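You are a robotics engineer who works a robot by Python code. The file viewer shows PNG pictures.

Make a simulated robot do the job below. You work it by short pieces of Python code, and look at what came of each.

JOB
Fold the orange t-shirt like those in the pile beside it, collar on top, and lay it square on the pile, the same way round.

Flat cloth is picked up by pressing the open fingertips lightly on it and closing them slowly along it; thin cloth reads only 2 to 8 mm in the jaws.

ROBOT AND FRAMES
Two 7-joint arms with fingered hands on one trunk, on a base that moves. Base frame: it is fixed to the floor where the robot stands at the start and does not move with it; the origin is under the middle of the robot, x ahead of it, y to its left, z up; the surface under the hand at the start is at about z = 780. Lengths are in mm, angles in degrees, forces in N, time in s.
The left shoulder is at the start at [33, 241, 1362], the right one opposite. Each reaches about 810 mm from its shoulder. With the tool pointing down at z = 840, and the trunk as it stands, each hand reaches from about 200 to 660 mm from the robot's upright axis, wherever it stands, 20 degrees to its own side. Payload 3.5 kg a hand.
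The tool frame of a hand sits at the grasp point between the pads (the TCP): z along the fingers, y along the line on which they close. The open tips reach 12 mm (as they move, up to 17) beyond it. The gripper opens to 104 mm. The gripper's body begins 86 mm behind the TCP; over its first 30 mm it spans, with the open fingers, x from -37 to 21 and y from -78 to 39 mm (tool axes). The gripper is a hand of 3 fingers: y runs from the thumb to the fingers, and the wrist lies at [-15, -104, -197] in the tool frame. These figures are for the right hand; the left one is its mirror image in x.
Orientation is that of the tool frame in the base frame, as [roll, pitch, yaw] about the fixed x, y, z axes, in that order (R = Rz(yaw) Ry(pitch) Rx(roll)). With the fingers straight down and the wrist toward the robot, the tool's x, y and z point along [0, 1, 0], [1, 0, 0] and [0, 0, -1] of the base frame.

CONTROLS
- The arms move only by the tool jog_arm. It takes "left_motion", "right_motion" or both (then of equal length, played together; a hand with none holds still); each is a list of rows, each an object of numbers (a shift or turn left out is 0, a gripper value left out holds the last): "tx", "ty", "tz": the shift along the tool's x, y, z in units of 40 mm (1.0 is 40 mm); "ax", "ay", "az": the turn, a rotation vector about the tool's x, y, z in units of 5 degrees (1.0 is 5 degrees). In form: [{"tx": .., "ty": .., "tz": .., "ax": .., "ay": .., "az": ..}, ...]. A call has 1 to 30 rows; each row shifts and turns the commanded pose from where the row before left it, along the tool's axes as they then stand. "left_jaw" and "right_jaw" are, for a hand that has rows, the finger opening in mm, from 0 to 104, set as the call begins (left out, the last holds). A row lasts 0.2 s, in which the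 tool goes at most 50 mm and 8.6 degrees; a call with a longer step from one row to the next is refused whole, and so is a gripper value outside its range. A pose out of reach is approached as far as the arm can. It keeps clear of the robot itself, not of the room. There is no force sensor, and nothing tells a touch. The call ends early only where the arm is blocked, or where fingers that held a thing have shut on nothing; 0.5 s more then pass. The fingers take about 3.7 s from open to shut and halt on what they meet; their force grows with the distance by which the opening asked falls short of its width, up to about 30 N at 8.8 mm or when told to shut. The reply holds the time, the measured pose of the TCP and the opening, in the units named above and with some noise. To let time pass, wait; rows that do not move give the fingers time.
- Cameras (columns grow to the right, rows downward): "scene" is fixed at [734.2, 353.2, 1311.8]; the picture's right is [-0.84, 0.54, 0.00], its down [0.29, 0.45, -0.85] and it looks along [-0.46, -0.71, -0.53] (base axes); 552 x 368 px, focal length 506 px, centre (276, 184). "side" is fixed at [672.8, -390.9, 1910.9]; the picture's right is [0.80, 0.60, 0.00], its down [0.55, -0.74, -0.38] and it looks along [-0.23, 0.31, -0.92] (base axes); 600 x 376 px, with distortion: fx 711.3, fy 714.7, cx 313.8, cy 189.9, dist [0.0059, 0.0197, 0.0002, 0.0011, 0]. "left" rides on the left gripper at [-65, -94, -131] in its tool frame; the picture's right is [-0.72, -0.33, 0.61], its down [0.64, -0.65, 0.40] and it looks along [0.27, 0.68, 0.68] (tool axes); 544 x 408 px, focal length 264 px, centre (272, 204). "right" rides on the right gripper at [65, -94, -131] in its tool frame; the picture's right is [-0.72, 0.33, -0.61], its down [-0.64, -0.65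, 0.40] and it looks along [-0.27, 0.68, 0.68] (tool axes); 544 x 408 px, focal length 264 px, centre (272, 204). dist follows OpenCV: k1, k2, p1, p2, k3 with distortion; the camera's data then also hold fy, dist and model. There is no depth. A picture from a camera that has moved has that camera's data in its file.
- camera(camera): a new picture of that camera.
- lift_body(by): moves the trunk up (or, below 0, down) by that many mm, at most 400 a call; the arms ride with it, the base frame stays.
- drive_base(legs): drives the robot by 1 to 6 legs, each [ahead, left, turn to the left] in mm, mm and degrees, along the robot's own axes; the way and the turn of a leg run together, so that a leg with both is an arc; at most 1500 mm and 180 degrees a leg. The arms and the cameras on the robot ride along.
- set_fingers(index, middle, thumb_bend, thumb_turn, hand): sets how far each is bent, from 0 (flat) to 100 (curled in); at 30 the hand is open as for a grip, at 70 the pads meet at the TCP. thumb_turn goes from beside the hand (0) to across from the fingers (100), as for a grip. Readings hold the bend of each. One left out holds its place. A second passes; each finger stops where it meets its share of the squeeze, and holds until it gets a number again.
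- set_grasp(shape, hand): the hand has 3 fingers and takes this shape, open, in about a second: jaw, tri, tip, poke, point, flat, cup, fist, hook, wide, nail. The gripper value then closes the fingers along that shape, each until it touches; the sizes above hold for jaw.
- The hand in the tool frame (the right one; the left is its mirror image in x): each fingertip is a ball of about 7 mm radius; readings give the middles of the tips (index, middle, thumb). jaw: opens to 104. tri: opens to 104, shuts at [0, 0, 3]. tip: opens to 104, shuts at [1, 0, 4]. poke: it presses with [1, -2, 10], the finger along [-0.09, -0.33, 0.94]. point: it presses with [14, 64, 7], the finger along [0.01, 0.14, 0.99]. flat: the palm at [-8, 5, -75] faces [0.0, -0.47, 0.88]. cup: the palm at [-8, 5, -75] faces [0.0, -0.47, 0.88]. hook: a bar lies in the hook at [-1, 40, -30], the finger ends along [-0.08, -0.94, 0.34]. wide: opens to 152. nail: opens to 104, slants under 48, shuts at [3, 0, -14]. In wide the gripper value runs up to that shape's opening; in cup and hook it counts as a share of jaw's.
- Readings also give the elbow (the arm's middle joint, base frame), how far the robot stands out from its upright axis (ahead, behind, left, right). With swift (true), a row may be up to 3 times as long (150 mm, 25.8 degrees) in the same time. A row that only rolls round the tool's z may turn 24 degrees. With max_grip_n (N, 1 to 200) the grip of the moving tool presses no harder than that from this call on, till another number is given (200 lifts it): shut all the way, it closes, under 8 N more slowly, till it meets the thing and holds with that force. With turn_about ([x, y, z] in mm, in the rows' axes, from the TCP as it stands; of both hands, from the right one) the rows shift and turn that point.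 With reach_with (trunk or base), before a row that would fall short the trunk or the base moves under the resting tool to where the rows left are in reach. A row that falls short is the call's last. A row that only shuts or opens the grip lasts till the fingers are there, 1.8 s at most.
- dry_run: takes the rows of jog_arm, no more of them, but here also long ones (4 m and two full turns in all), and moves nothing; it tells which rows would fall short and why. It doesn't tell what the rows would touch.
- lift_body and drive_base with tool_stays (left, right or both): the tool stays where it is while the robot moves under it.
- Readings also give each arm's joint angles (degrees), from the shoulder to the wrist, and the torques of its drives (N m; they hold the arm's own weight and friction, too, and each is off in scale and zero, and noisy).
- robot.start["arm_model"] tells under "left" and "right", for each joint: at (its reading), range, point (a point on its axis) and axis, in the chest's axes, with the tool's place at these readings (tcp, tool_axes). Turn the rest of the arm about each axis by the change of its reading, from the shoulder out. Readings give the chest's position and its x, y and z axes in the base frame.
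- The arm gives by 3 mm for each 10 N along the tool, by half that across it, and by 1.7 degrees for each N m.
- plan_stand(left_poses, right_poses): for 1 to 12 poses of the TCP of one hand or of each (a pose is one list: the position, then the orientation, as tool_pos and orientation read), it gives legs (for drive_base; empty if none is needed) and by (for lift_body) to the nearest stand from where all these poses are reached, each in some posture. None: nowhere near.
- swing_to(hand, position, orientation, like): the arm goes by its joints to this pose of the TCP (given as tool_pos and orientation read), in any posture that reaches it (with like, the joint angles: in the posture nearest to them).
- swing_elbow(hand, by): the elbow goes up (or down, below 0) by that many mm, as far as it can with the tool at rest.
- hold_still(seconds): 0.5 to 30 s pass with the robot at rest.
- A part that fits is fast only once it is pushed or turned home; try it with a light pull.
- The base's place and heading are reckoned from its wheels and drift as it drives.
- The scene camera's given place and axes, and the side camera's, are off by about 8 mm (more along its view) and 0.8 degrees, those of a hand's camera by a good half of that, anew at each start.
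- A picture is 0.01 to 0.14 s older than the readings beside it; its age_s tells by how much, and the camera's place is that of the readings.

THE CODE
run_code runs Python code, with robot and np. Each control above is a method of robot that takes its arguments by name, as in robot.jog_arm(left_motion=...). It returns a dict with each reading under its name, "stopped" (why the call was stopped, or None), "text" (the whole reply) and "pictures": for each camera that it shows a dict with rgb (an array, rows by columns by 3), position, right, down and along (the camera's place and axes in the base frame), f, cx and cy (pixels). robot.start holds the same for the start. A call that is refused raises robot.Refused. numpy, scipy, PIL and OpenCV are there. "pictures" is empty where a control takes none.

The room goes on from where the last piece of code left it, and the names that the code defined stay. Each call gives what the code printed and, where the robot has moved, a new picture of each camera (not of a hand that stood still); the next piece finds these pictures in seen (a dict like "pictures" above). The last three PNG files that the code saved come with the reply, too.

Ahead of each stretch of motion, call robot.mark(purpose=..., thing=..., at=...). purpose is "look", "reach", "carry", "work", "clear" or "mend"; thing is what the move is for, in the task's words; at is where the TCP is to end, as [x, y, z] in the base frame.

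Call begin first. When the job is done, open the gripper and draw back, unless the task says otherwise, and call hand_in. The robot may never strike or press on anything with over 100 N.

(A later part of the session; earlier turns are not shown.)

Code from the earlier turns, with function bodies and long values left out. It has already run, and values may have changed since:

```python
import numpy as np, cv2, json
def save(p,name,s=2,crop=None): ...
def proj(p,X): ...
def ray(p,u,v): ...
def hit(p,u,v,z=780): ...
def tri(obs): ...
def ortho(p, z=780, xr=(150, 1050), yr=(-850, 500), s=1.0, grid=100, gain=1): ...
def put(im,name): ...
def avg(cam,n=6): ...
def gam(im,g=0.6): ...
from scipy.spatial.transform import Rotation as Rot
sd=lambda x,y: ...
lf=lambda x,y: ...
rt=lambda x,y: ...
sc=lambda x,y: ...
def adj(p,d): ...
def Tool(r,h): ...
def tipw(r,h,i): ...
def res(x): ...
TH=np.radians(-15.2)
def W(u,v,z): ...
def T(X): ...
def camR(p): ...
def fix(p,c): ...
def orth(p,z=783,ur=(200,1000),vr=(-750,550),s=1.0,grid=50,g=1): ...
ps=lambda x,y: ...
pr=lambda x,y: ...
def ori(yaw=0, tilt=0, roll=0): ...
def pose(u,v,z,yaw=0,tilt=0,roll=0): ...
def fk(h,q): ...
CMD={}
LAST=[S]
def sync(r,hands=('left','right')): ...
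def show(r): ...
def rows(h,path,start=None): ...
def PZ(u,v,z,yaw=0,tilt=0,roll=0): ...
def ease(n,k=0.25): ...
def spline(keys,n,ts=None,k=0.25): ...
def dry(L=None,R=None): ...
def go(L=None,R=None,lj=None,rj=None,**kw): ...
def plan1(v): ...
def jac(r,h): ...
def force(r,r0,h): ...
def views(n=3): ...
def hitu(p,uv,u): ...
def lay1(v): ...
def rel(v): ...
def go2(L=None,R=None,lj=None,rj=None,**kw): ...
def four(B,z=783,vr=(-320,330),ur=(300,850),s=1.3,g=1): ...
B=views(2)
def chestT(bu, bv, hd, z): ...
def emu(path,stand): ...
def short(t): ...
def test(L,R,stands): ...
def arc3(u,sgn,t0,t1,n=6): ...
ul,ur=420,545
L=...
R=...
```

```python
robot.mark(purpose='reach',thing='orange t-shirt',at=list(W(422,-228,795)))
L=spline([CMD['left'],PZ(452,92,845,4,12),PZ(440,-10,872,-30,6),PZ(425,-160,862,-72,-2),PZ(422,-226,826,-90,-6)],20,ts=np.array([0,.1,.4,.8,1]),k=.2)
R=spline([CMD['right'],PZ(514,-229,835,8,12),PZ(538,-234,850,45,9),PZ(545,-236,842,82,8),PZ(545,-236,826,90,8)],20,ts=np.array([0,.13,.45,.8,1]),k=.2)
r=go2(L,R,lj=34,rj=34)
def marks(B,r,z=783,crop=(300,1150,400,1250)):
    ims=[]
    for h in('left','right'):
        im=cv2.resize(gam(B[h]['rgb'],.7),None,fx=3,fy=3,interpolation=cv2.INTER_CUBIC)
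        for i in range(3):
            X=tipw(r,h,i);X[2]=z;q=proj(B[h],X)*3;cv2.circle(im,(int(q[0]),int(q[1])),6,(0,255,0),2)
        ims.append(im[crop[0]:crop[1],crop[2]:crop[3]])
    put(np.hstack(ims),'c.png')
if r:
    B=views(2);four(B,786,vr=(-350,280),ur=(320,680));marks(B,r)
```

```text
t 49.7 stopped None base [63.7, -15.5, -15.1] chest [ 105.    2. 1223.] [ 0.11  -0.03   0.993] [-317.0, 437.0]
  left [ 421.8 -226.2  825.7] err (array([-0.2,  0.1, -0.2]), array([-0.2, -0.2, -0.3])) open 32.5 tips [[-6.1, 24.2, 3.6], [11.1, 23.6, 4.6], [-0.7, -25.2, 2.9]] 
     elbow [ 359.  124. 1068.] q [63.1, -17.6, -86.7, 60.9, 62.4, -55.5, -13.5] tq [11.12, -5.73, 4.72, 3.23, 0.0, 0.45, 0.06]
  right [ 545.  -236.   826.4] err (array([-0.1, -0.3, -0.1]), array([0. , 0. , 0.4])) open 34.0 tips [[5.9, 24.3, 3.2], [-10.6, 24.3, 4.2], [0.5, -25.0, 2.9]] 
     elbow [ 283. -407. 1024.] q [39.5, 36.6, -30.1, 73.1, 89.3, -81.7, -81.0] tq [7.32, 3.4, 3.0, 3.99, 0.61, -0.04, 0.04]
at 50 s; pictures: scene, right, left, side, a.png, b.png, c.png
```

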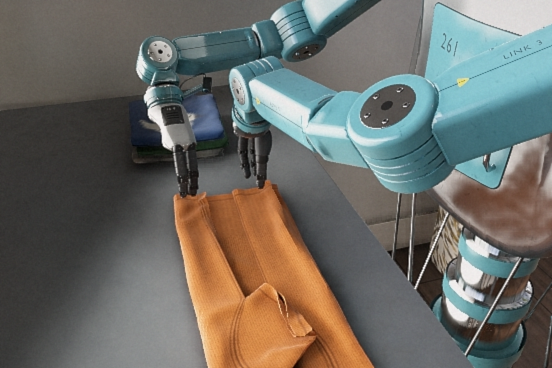

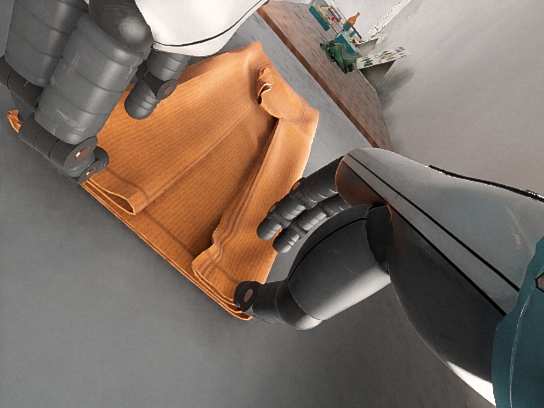

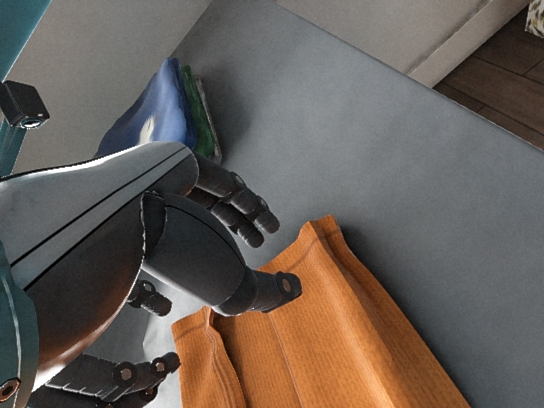

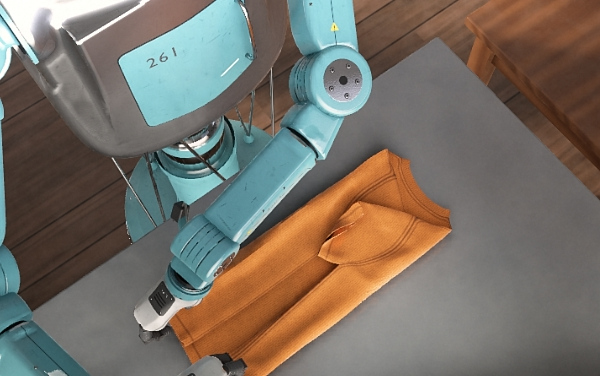

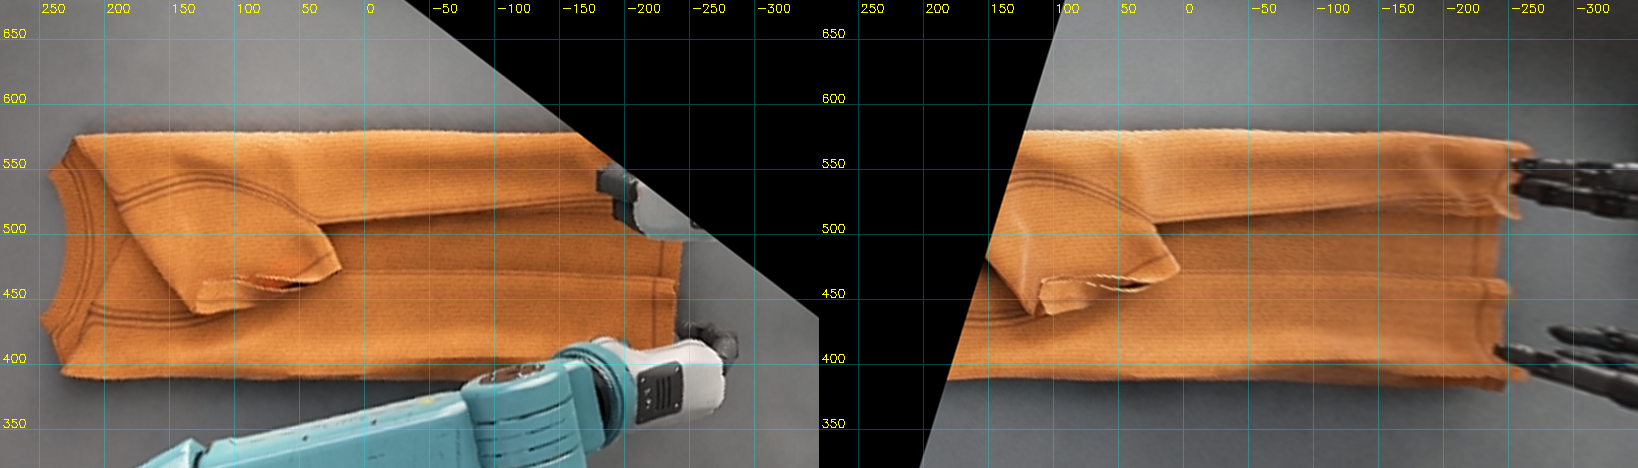

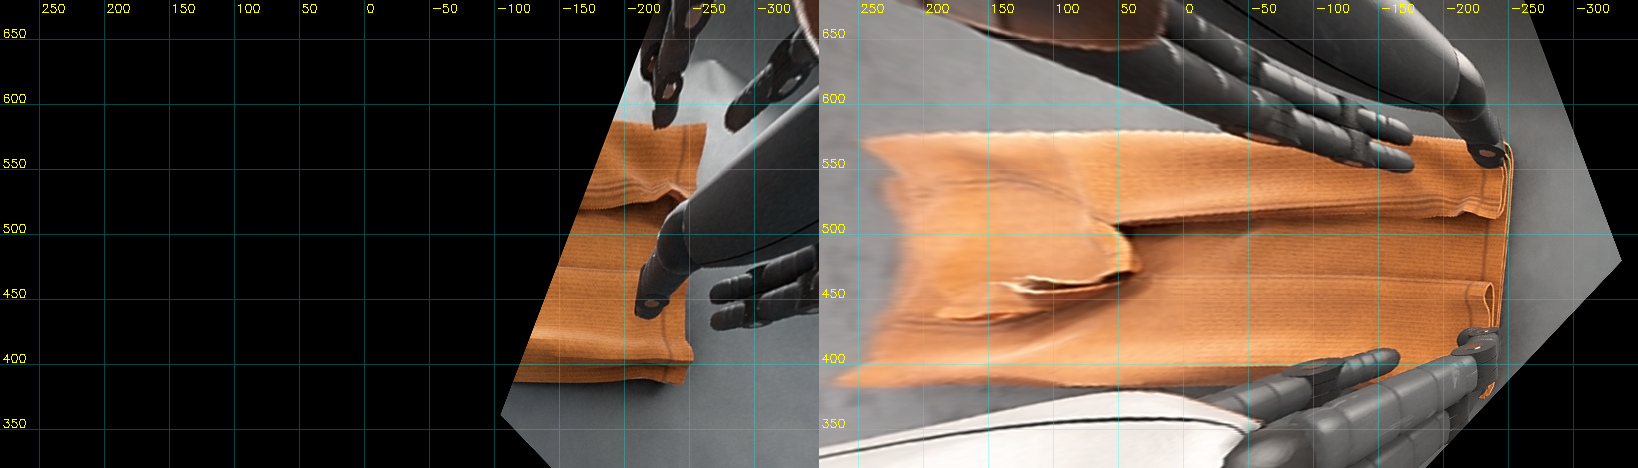

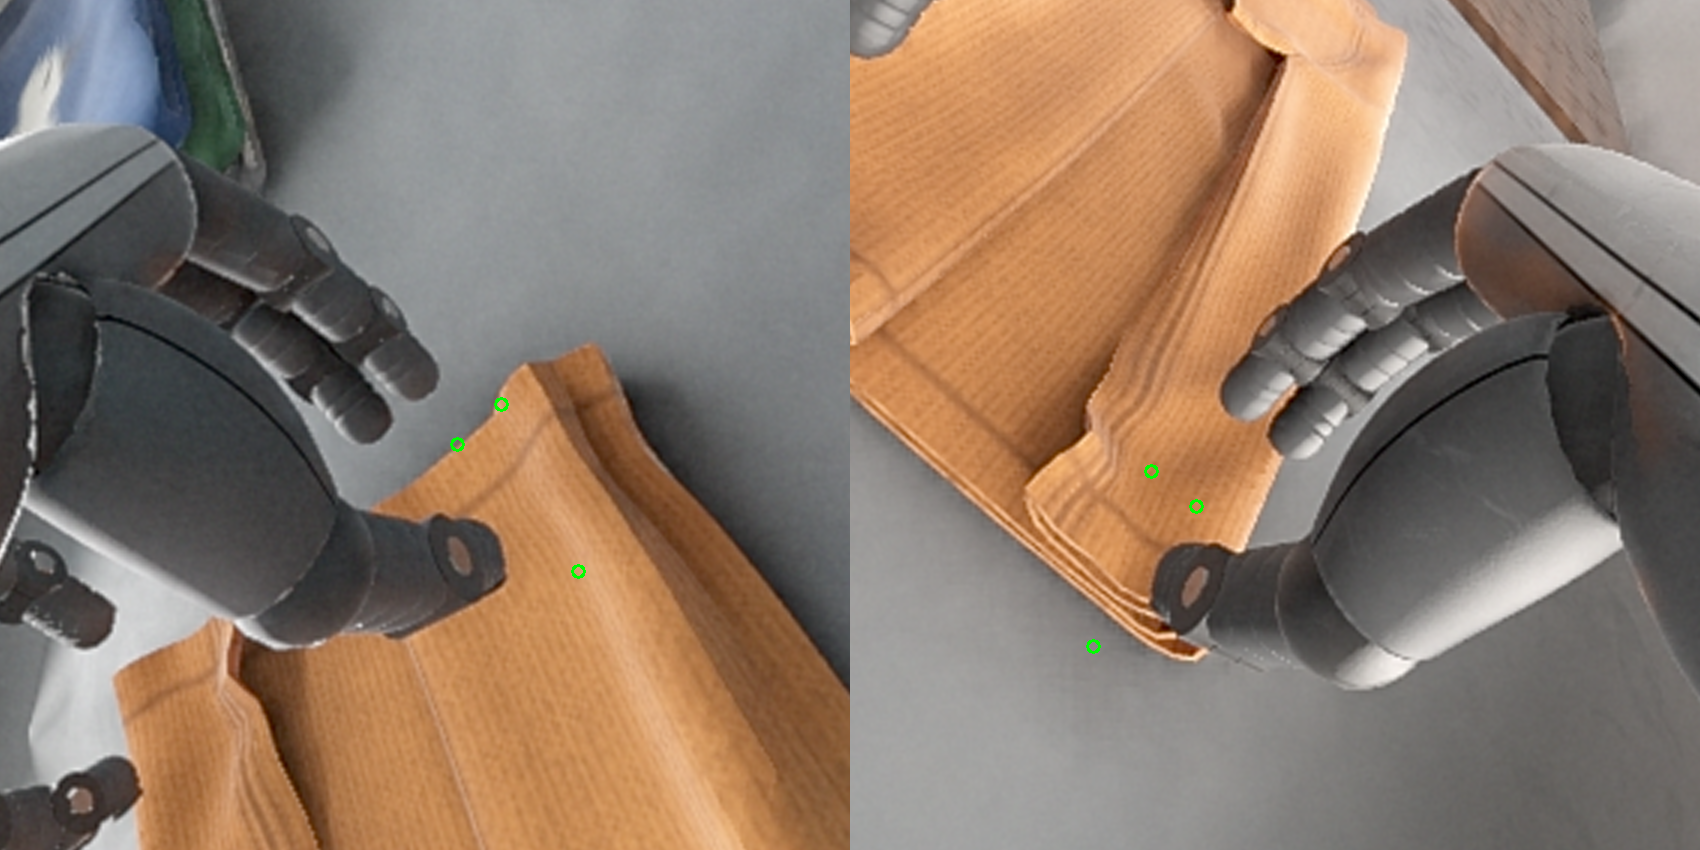

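```python
r0=r
L=spline([CMD['left'],PZ(426,-226,791,-90,-6)],6)
R=spline([CMD['right'],PZ(545,-237,791,90,8)],6)
r=go2(L,R)
if r:
    print([force(r,r0,h) for h in('left','right')])
    B=views(2)
    put(np.hstack([cv2.resize(gam(B[h]['rgb'],.7)[130:380,130:400],None,fx=3,fy=3,interpolation=cv2.INTER_CUBIC) for h in('left','right')]),'a.png')
```

```text
t 51.5 stopped None base [63.7, -15.5, -15.2] chest [ 105.    2. 1223.] [ 0.11  -0.029  0.994] [-317.0, 437.0]
  left [ 425.4 -227.8  793.9] err (array([-0.4, -0. , -0.2]), array([-0.6, -1.8,  2.9])) open 33.5 tips [[-5.8, 23.1, 4.2], [11.1, 23.6, 4.6], [-0.7, -25.2, 2.9]] 
     elbow [ 345.  114. 1058.] q [59.8, -19.8, -87.0, 52.7, 63.2, -51.6, -19.6] tq [8.89, -4.6, 2.59, 1.67, 0.03, -0.18, -0.08]
  right [ 545.7 -237.9  795.2] err (array([ 0.2, -0.4,  0. ]), array([ 0.7, -0.9,  4.2])) open 34.5 tips [[5.9, 24.3, 3.2], [-10.6, 24.3, 4.2], [-0.3, -24.3, 2.0]] 
     elbow [ 285. -396. 1017.] q [39.1, 34.3, -30.8, 67.0, 88.1, -79.9, -86.1] tq [5.0, 3.1, 1.04, 2.46, -0.05, 0.27, -0.02]
[array([0.6, 0.8, 7.3]), array([-1.2, -0.7,  7.3])]
at 51 s; pictures: scene, right, left, side, a.png
```

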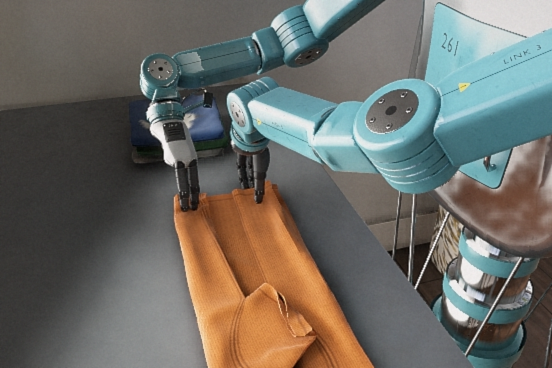

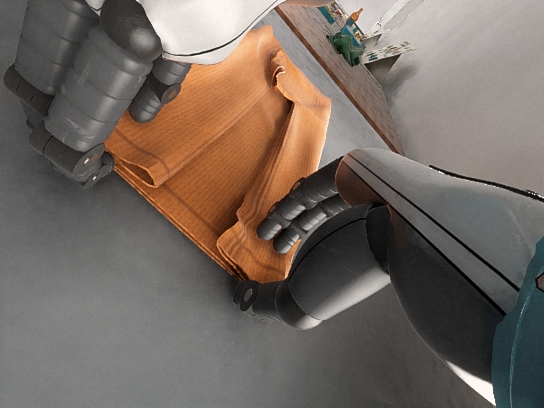

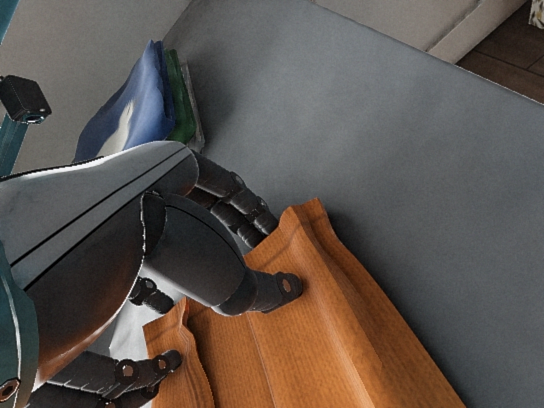

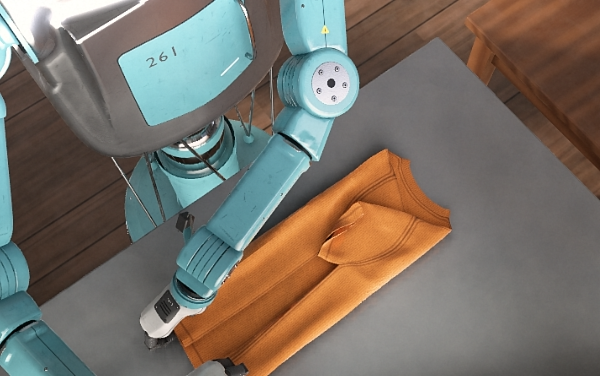

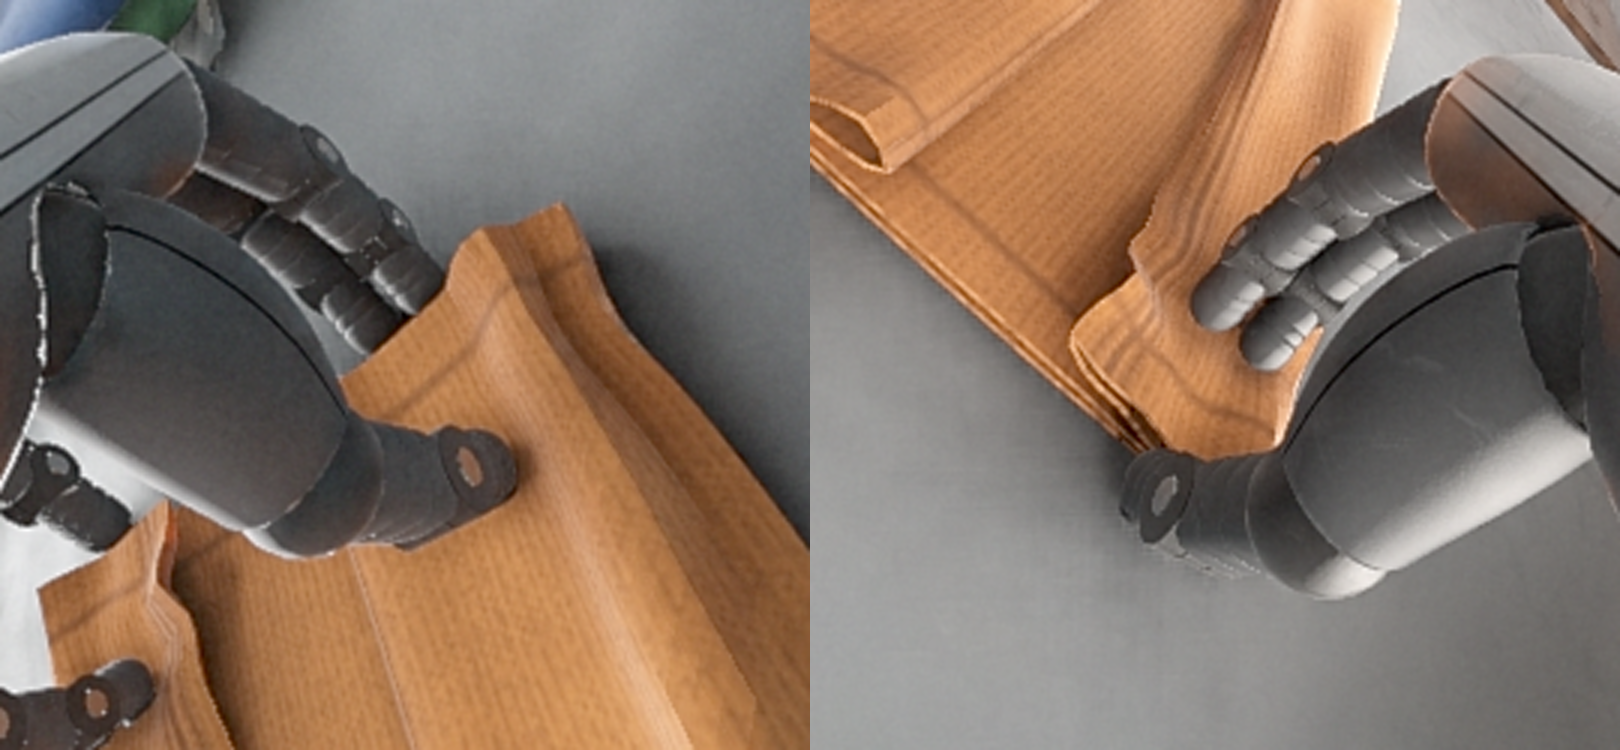

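```python
robot.mark(purpose='work',thing='orange t-shirt',at=list(W(426,-224,793)))
L=spline([CMD['left'],PZ(426,-223,791,-90,-8)],6)+[PZ(426,-223,791,-90,-8)]*2
R=spline([CMD['right'],PZ(545,-227,791.5,90,11)],6)+[PZ(545,-227,791.5,90,11)]*2
r=go2(L,R,lj=0,rj=0)
def hands(B,name='a.png',box=(130,380,130,400),s=3):
    put(np.hstack([cv2.resize(gam(B[h]['rgb'],.7)[box[0]:box[1],box[2]:box[3]],None,fx=s,fy=s,interpolation=cv2.INTER_CUBIC) for h in('left','right')]),name)
if r:
    print([force(r,r0,h) for h in('left','right')])
    B=views(2);hands(B,box=(110,380,80,400),s=2.8)
```

```text
t 53.6 stopped None base [63.7, -15.5, -15.1] chest [ 105.    2. 1223.] [ 0.11  -0.03   0.994] [-317.0, 437.0]
  left [ 425.4 -224.9  793.1] err (array([-0.2, -0. , -0.2]), array([-0.6, -1.9,  2.1])) open 0.0 tips [[-5.7, 2.6, 4.4], [11.8, 0.7, 5.2], [-0.1, -14.2, 2.7]] 
     elbow [ 345.  108. 1061.] q [60.4, -21.0, -87.4, 51.4, 63.1, -53.4, -19.1] tq [8.66, -4.27, 2.35, 1.76, -0.09, -0.03, 0.01]
  right [ 546.6 -226.9  795.7] err (array([ 0.2, -0.5,  0.1]), array([1.6, 0.1, 4.2])) open 0.0 tips [[6.2, 2.7, 3.2], [-8.2, 4.2, 3.7], [0.0, -13.0, 4.3]] 
     elbow [ 284. -391. 1013.] q [38.6, 33.2, -29.8, 65.9, 89.9, -79.8, -87.5] tq [4.75, 2.7, 1.1, 2.13, -0.22, -0.28, 0.0]
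[array([0.5, 0.9, 8.3]), array([-0.4, -1. ,  7.3])]
at 54 s; pictures: scene, right, left, side, a.png
```

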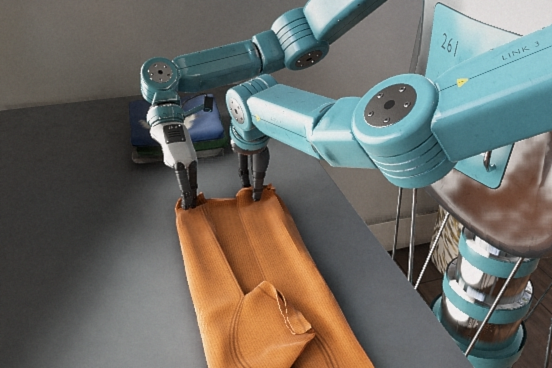

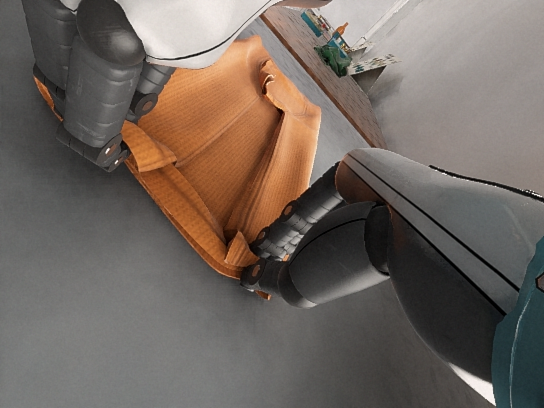

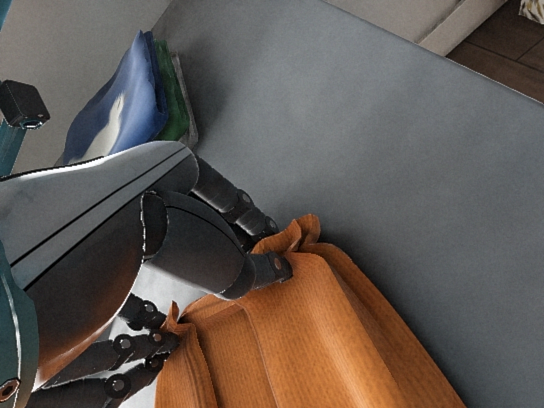

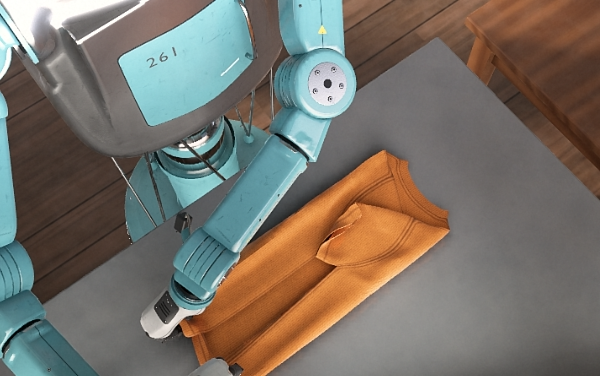

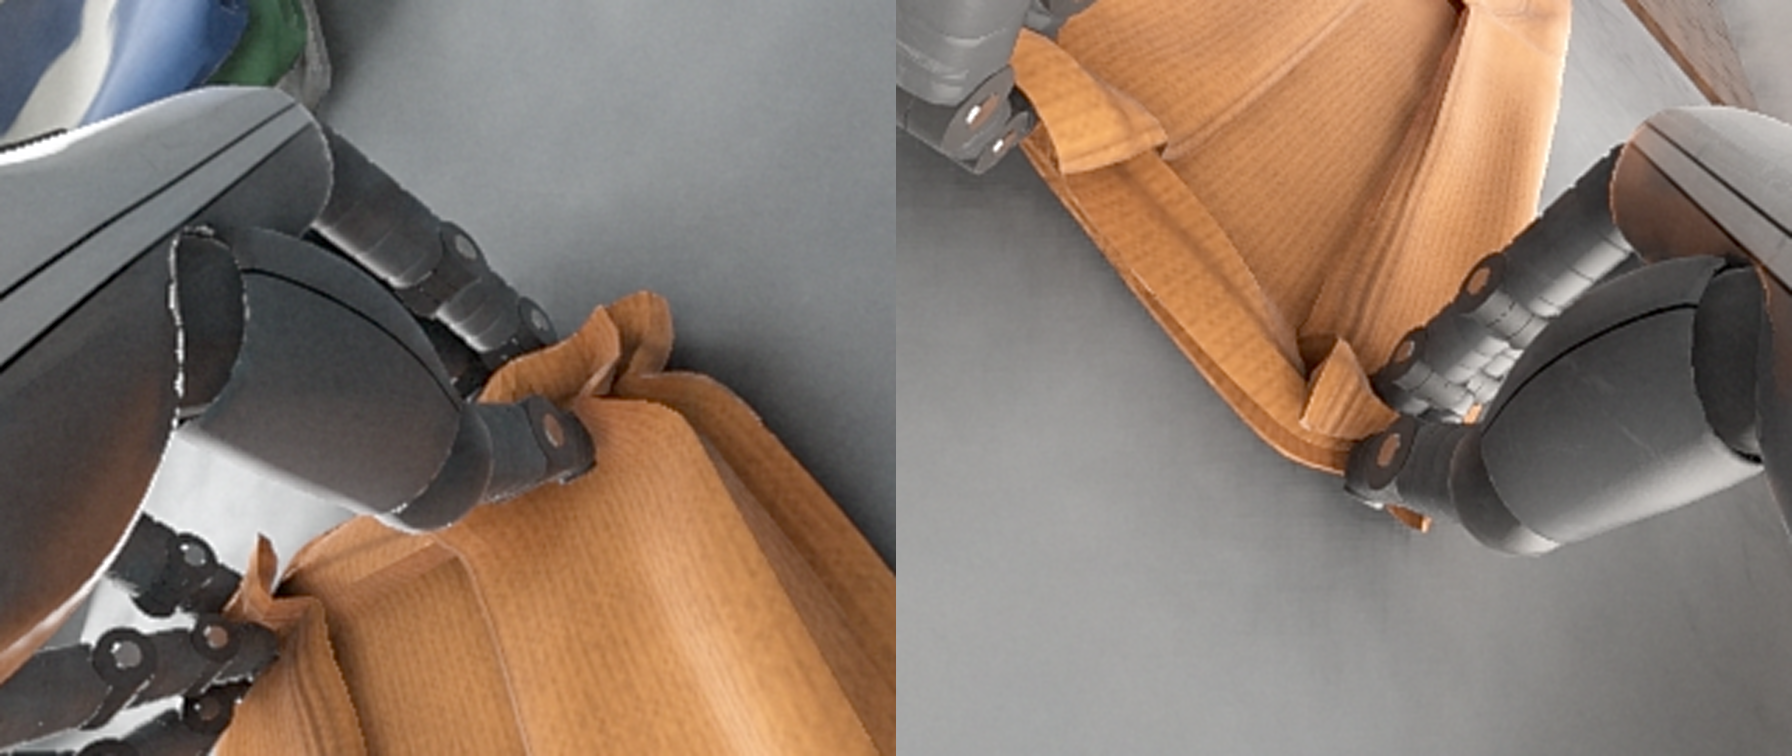

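```python
robot.mark(purpose='work',thing='orange t-shirt',at=list(W(432,187,822)))
L=spline([CMD['left'],PZ(426,-212,835,-90,-5),PZ(427,-172,905,-90,1),PZ(428,-120,950,-90,5),PZ(429,-72,968,-90,8)],12)
R=spline([CMD['right'],PZ(546,-218,837,90,8),PZ(548,-176,909,90,3),PZ(549,-122,956,90,0),PZ(550,-72,975,90,-3)],12)
r=go2(L,R)
if r:
    B=views(2);hands(B,box=(0,408,0,544),s=1.6)
```

```text
t 56.9 stopped None base [63.7, -15.5, -15.1] chest [ 105.    2. 1222.] [ 0.111 -0.03   0.993] [-317.0, 437.0]
  left [428.9 -71.8 967.7] err (array([ 0.1,  0.2, -0.2]), array([-0.1,  0.2, -0.3])) open 0.0 tips [[-7.2, 2.6, 4.4], [11.2, 0.9, 4.9], [0.2, -10.0, 2.7]] 
     elbow [ 389.  328. 1096.] q [69.9, 21.6, -74.6, 111.6, 72.9, -58.3, -6.6] tq [10.94, -0.62, 5.93, 2.04, 0.23, 0.73, 0.0]
  right [549.9 -72.2 975.6] err (array([ 0.1, -0.4,  0.2]), array([-0.1, -0.2,  0.6])) open 0.0 tips [[6.2, 2.7, 3.2], [-6.8, 4.0, 3.9], [1.2, -12.6, 3.6]] 
     elbow [ 369. -332. 1065.] q [59.7, 21.6, -41.9, 91.7, 74.8, -91.6, -38.5] tq [7.99, 0.04, 3.72, 3.34, 0.43, 0.61, -0.02]
at 58 s; pictures: scene, right, left, side, a.png
```

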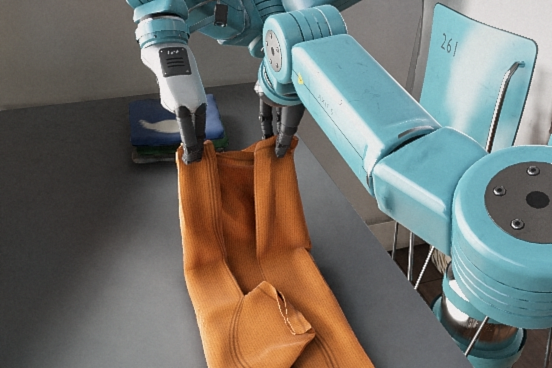

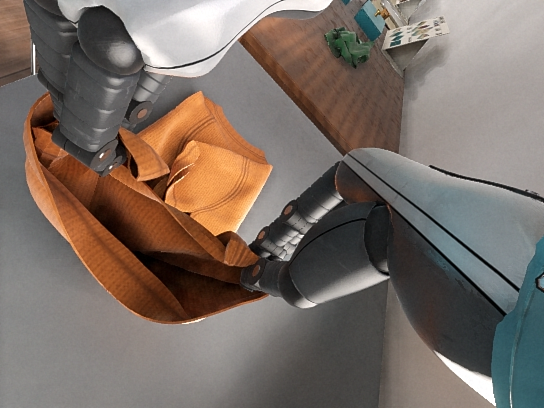

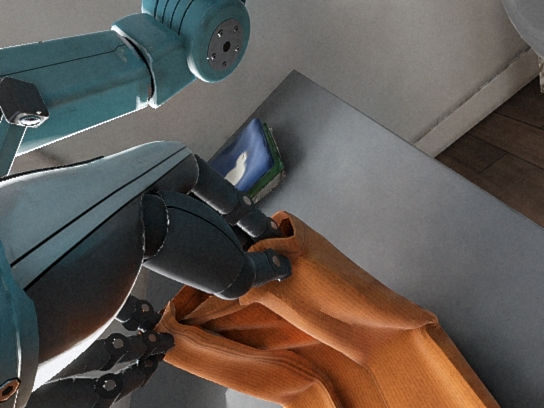

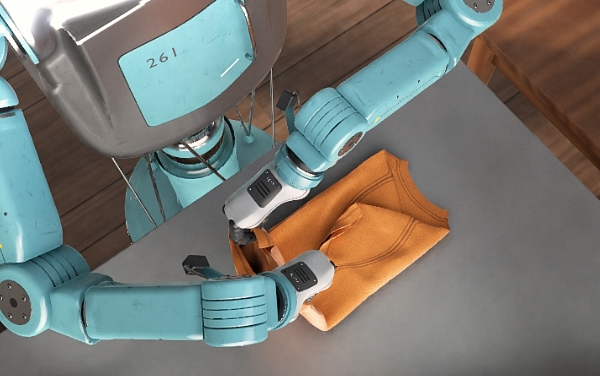

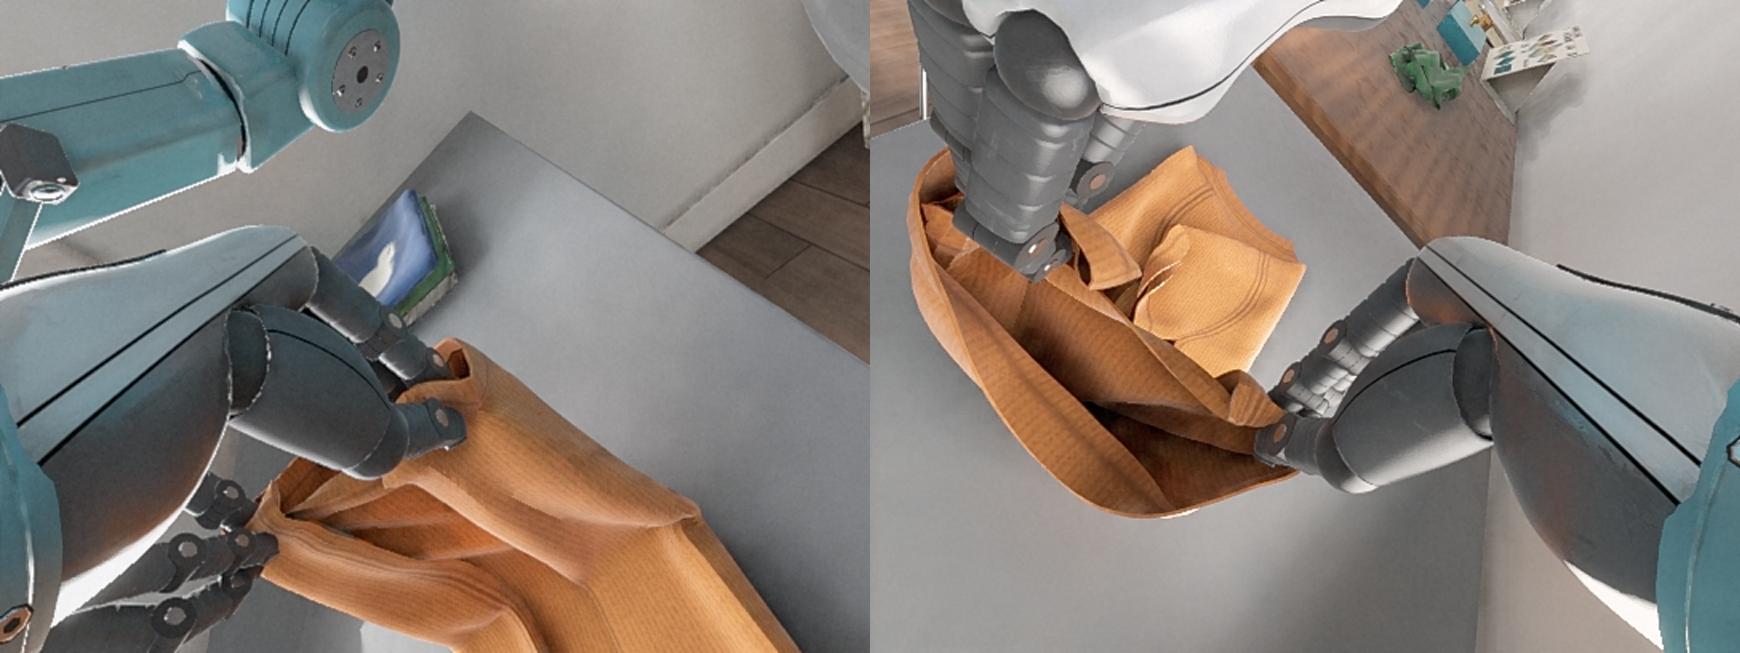

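```python
before={h:Tool(r,h) for h in('left','right')};rb=r
def ride(r,rb):
    # carry the commanded poses along with the base
    a=np.array(rb['robot x, y, heading']);b=np.array(r['robot x, y, heading'])
    Rz=Rot.from_euler('z',b[2]-a[2],degrees=True).as_matrix()
    for h in('left','right'):
        p,Q=CMD[h];CMD[h]=(np.r_[b[:2],0]+Rz@(p-np.r_[a[:2],0]),Rz@Q)
r=robot.drive_base(legs=[[0,130,0]]);ride(r,rb);show(r)
B=views(2);hands(B,'c.png',box=(0,408,0,544),s=1.6)
put(np.hstack([orth(B['side'],786,(320,680),(-200,300),1.6),orth(B['scene'],786,(320,680),(-200,300),1.6)]),'a.png')
```

```text
t 59.4 stopped None base [99.2, 109.5, -15.2] chest [ 105.  130. 1222.] [ 0.11  -0.03   0.993] [-316.0, 438.0]
  left [428.6  55.8 967.5] err (array([ 0.2,  0.2, -0.2]), array([-1.8, -1.5, -0.5])) open 0.0 tips [[-7.2, 2.6, 4.4], [11.2, 0.9, 4.9], [0.2, -10.0, 2.7]] 
     elbow [ 388.  456. 1096.] q [69.9, 21.6, -74.7, 111.5, 72.9, -58.4, -6.6] tq [11.42, -0.78, 5.96, 2.24, 0.13, 0.69, 0.01]
  right [549.4  55.6 975.3] err (array([ 0. , -0.4,  0.1]), array([-1.9, -1.5,  0.3])) open 0.0 tips [[6.2, 2.7, 3.2], [-6.8, 4.0, 3.9], [1.2, -12.6, 3.6]] 
     elbow [ 367. -204. 1064.] q [59.7, 21.7, -41.8, 91.7, 74.8, -91.6, -38.6] tq [8.33, 0.14, 3.37, 3.53, 0.38, 0.54, 0.04]
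at 60 s; pictures: scene, right, left, side, c.png, a.png
```

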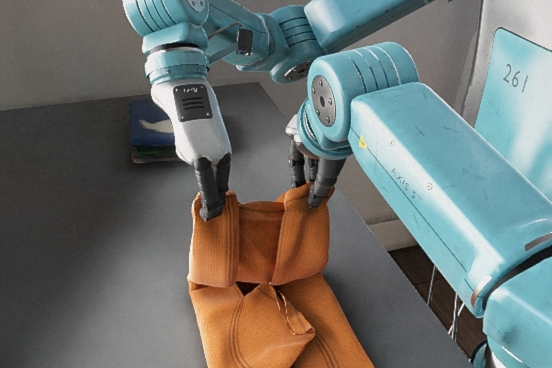

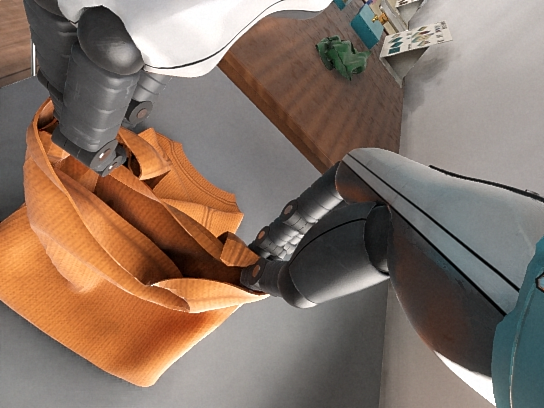

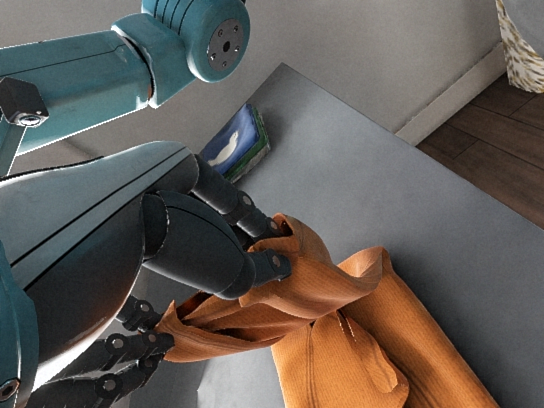

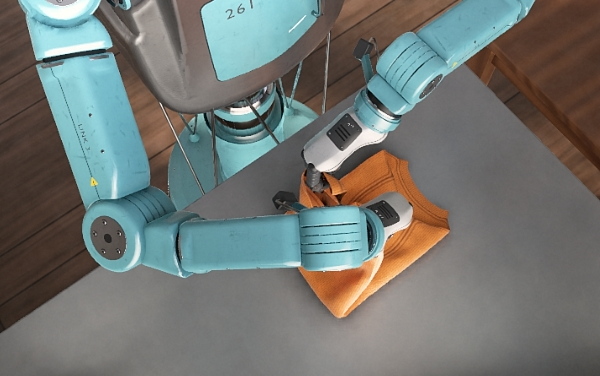

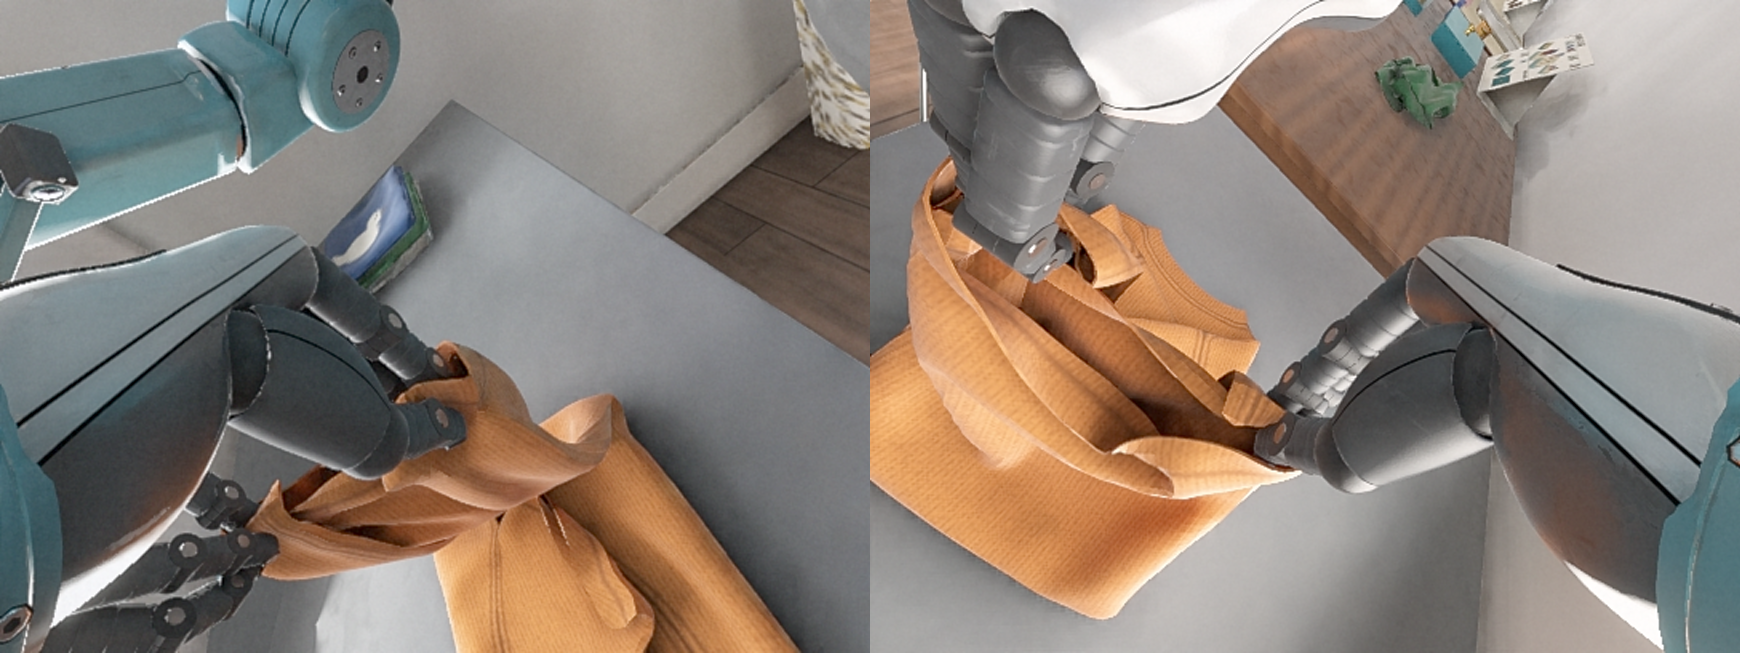

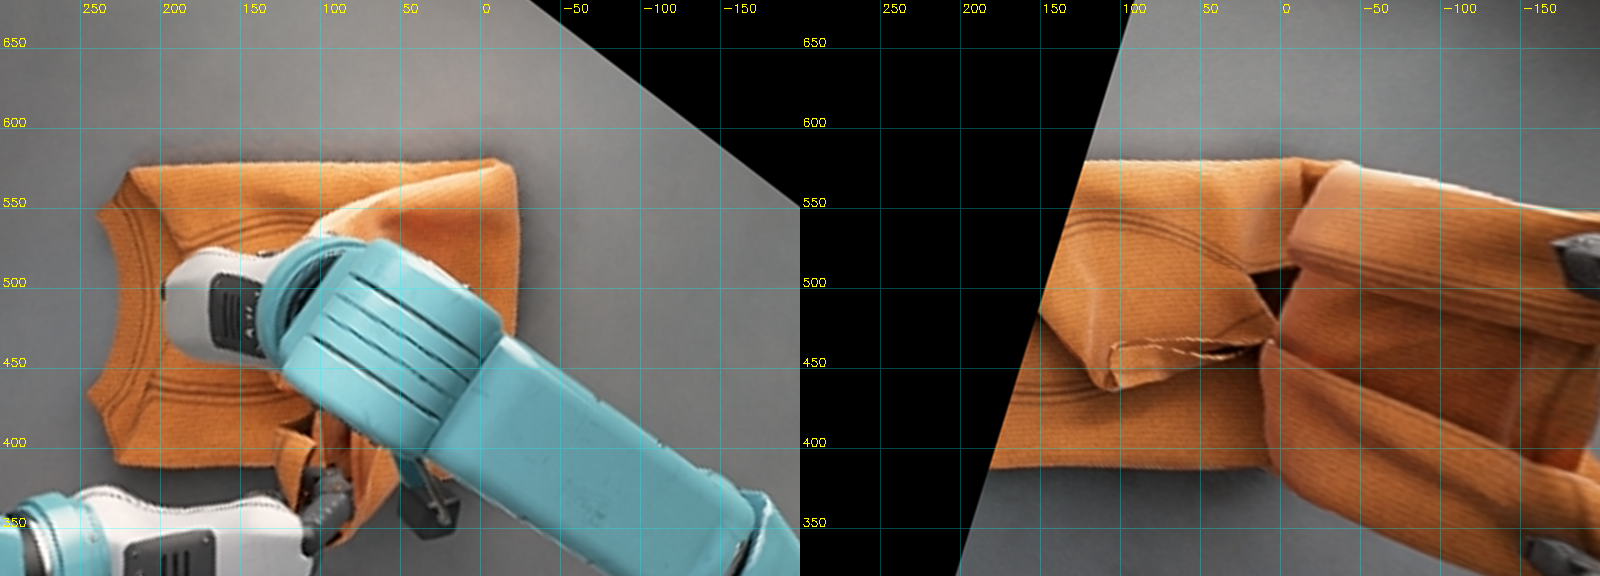

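```python
for h in('left','right'): CMD[h]=(CMD[h][0]+W(-1.7,-1.6,0),CMD[h][1])
robot.mark(purpose='work',thing='orange t-shirt',at=list(W(431,185,824)))
L=spline([CMD['left'],PZ(430,115,925,-90,14),PZ(431,160,868,-90,20),PZ(431,185,824,-90,25)],13)
R=spline([CMD['right'],PZ(552,120,930,90,-9),PZ(553,167,870,90,-15),PZ(553,193,824,90,-20)],13)
r=go2(L,R)
if r:
    B=views(2);hands(B,'c.png',box=(0,408,0,544),s=1.6)
    put(np.hstack([orth(B['side'],795,(320,680),(-120,320),1.8),orth(B['scene'],795,(320,680),(-120,320),1.8)]),'a.png')
    put(np.hstack([orth(B['left'],795,(320,680),(-120,320),1.8),orth(B['right'],795,(320,680),(-120,320),1.8)]),'b.png')
```

```text
t 63.5 stopped None base [99.3, 109.9, -15.2] chest [ 105.  131. 1223.] [ 0.11  -0.03   0.994] [-316.0, 438.0]
  left [431.1 185.6 823.8] err (array([ 0.1,  0.5, -0.1]), array([ 0.1,  0.6, -0.2])) open 0.0 tips [[-7.2, 2.6, 4.4], [11.2, 0.9, 4.9], [0.5, -10.1, 1.8]] 
     elbow [ 263.  564. 1031.] q [39.8, 44.4, -66.3, 101.1, 107.3, -38.6, -71.9] tq [8.58, 2.33, 4.54, 3.3, 0.45, 0.12, 0.04]
  right [554.  194.1 824.2] err (array([-0.1, -0.6,  0.4]), array([1. , 1.1, 0.2])) open 0.0 tips [[6.2, 2.7, 3.2], [-5.6, 4.2, 3.9], [1.2, -12.6, 3.6]] 
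     elbow [ 386.  -48. 1080.] q [66.7, -6.5, -72.6, 51.3, 64.1, -72.1, -37.4] tq [8.78, -2.18, 2.63, 3.61, 0.13, 0.45, 0.04]
at 64 s; pictures: scene, right, left, side, c.png, a.png, b.png
```

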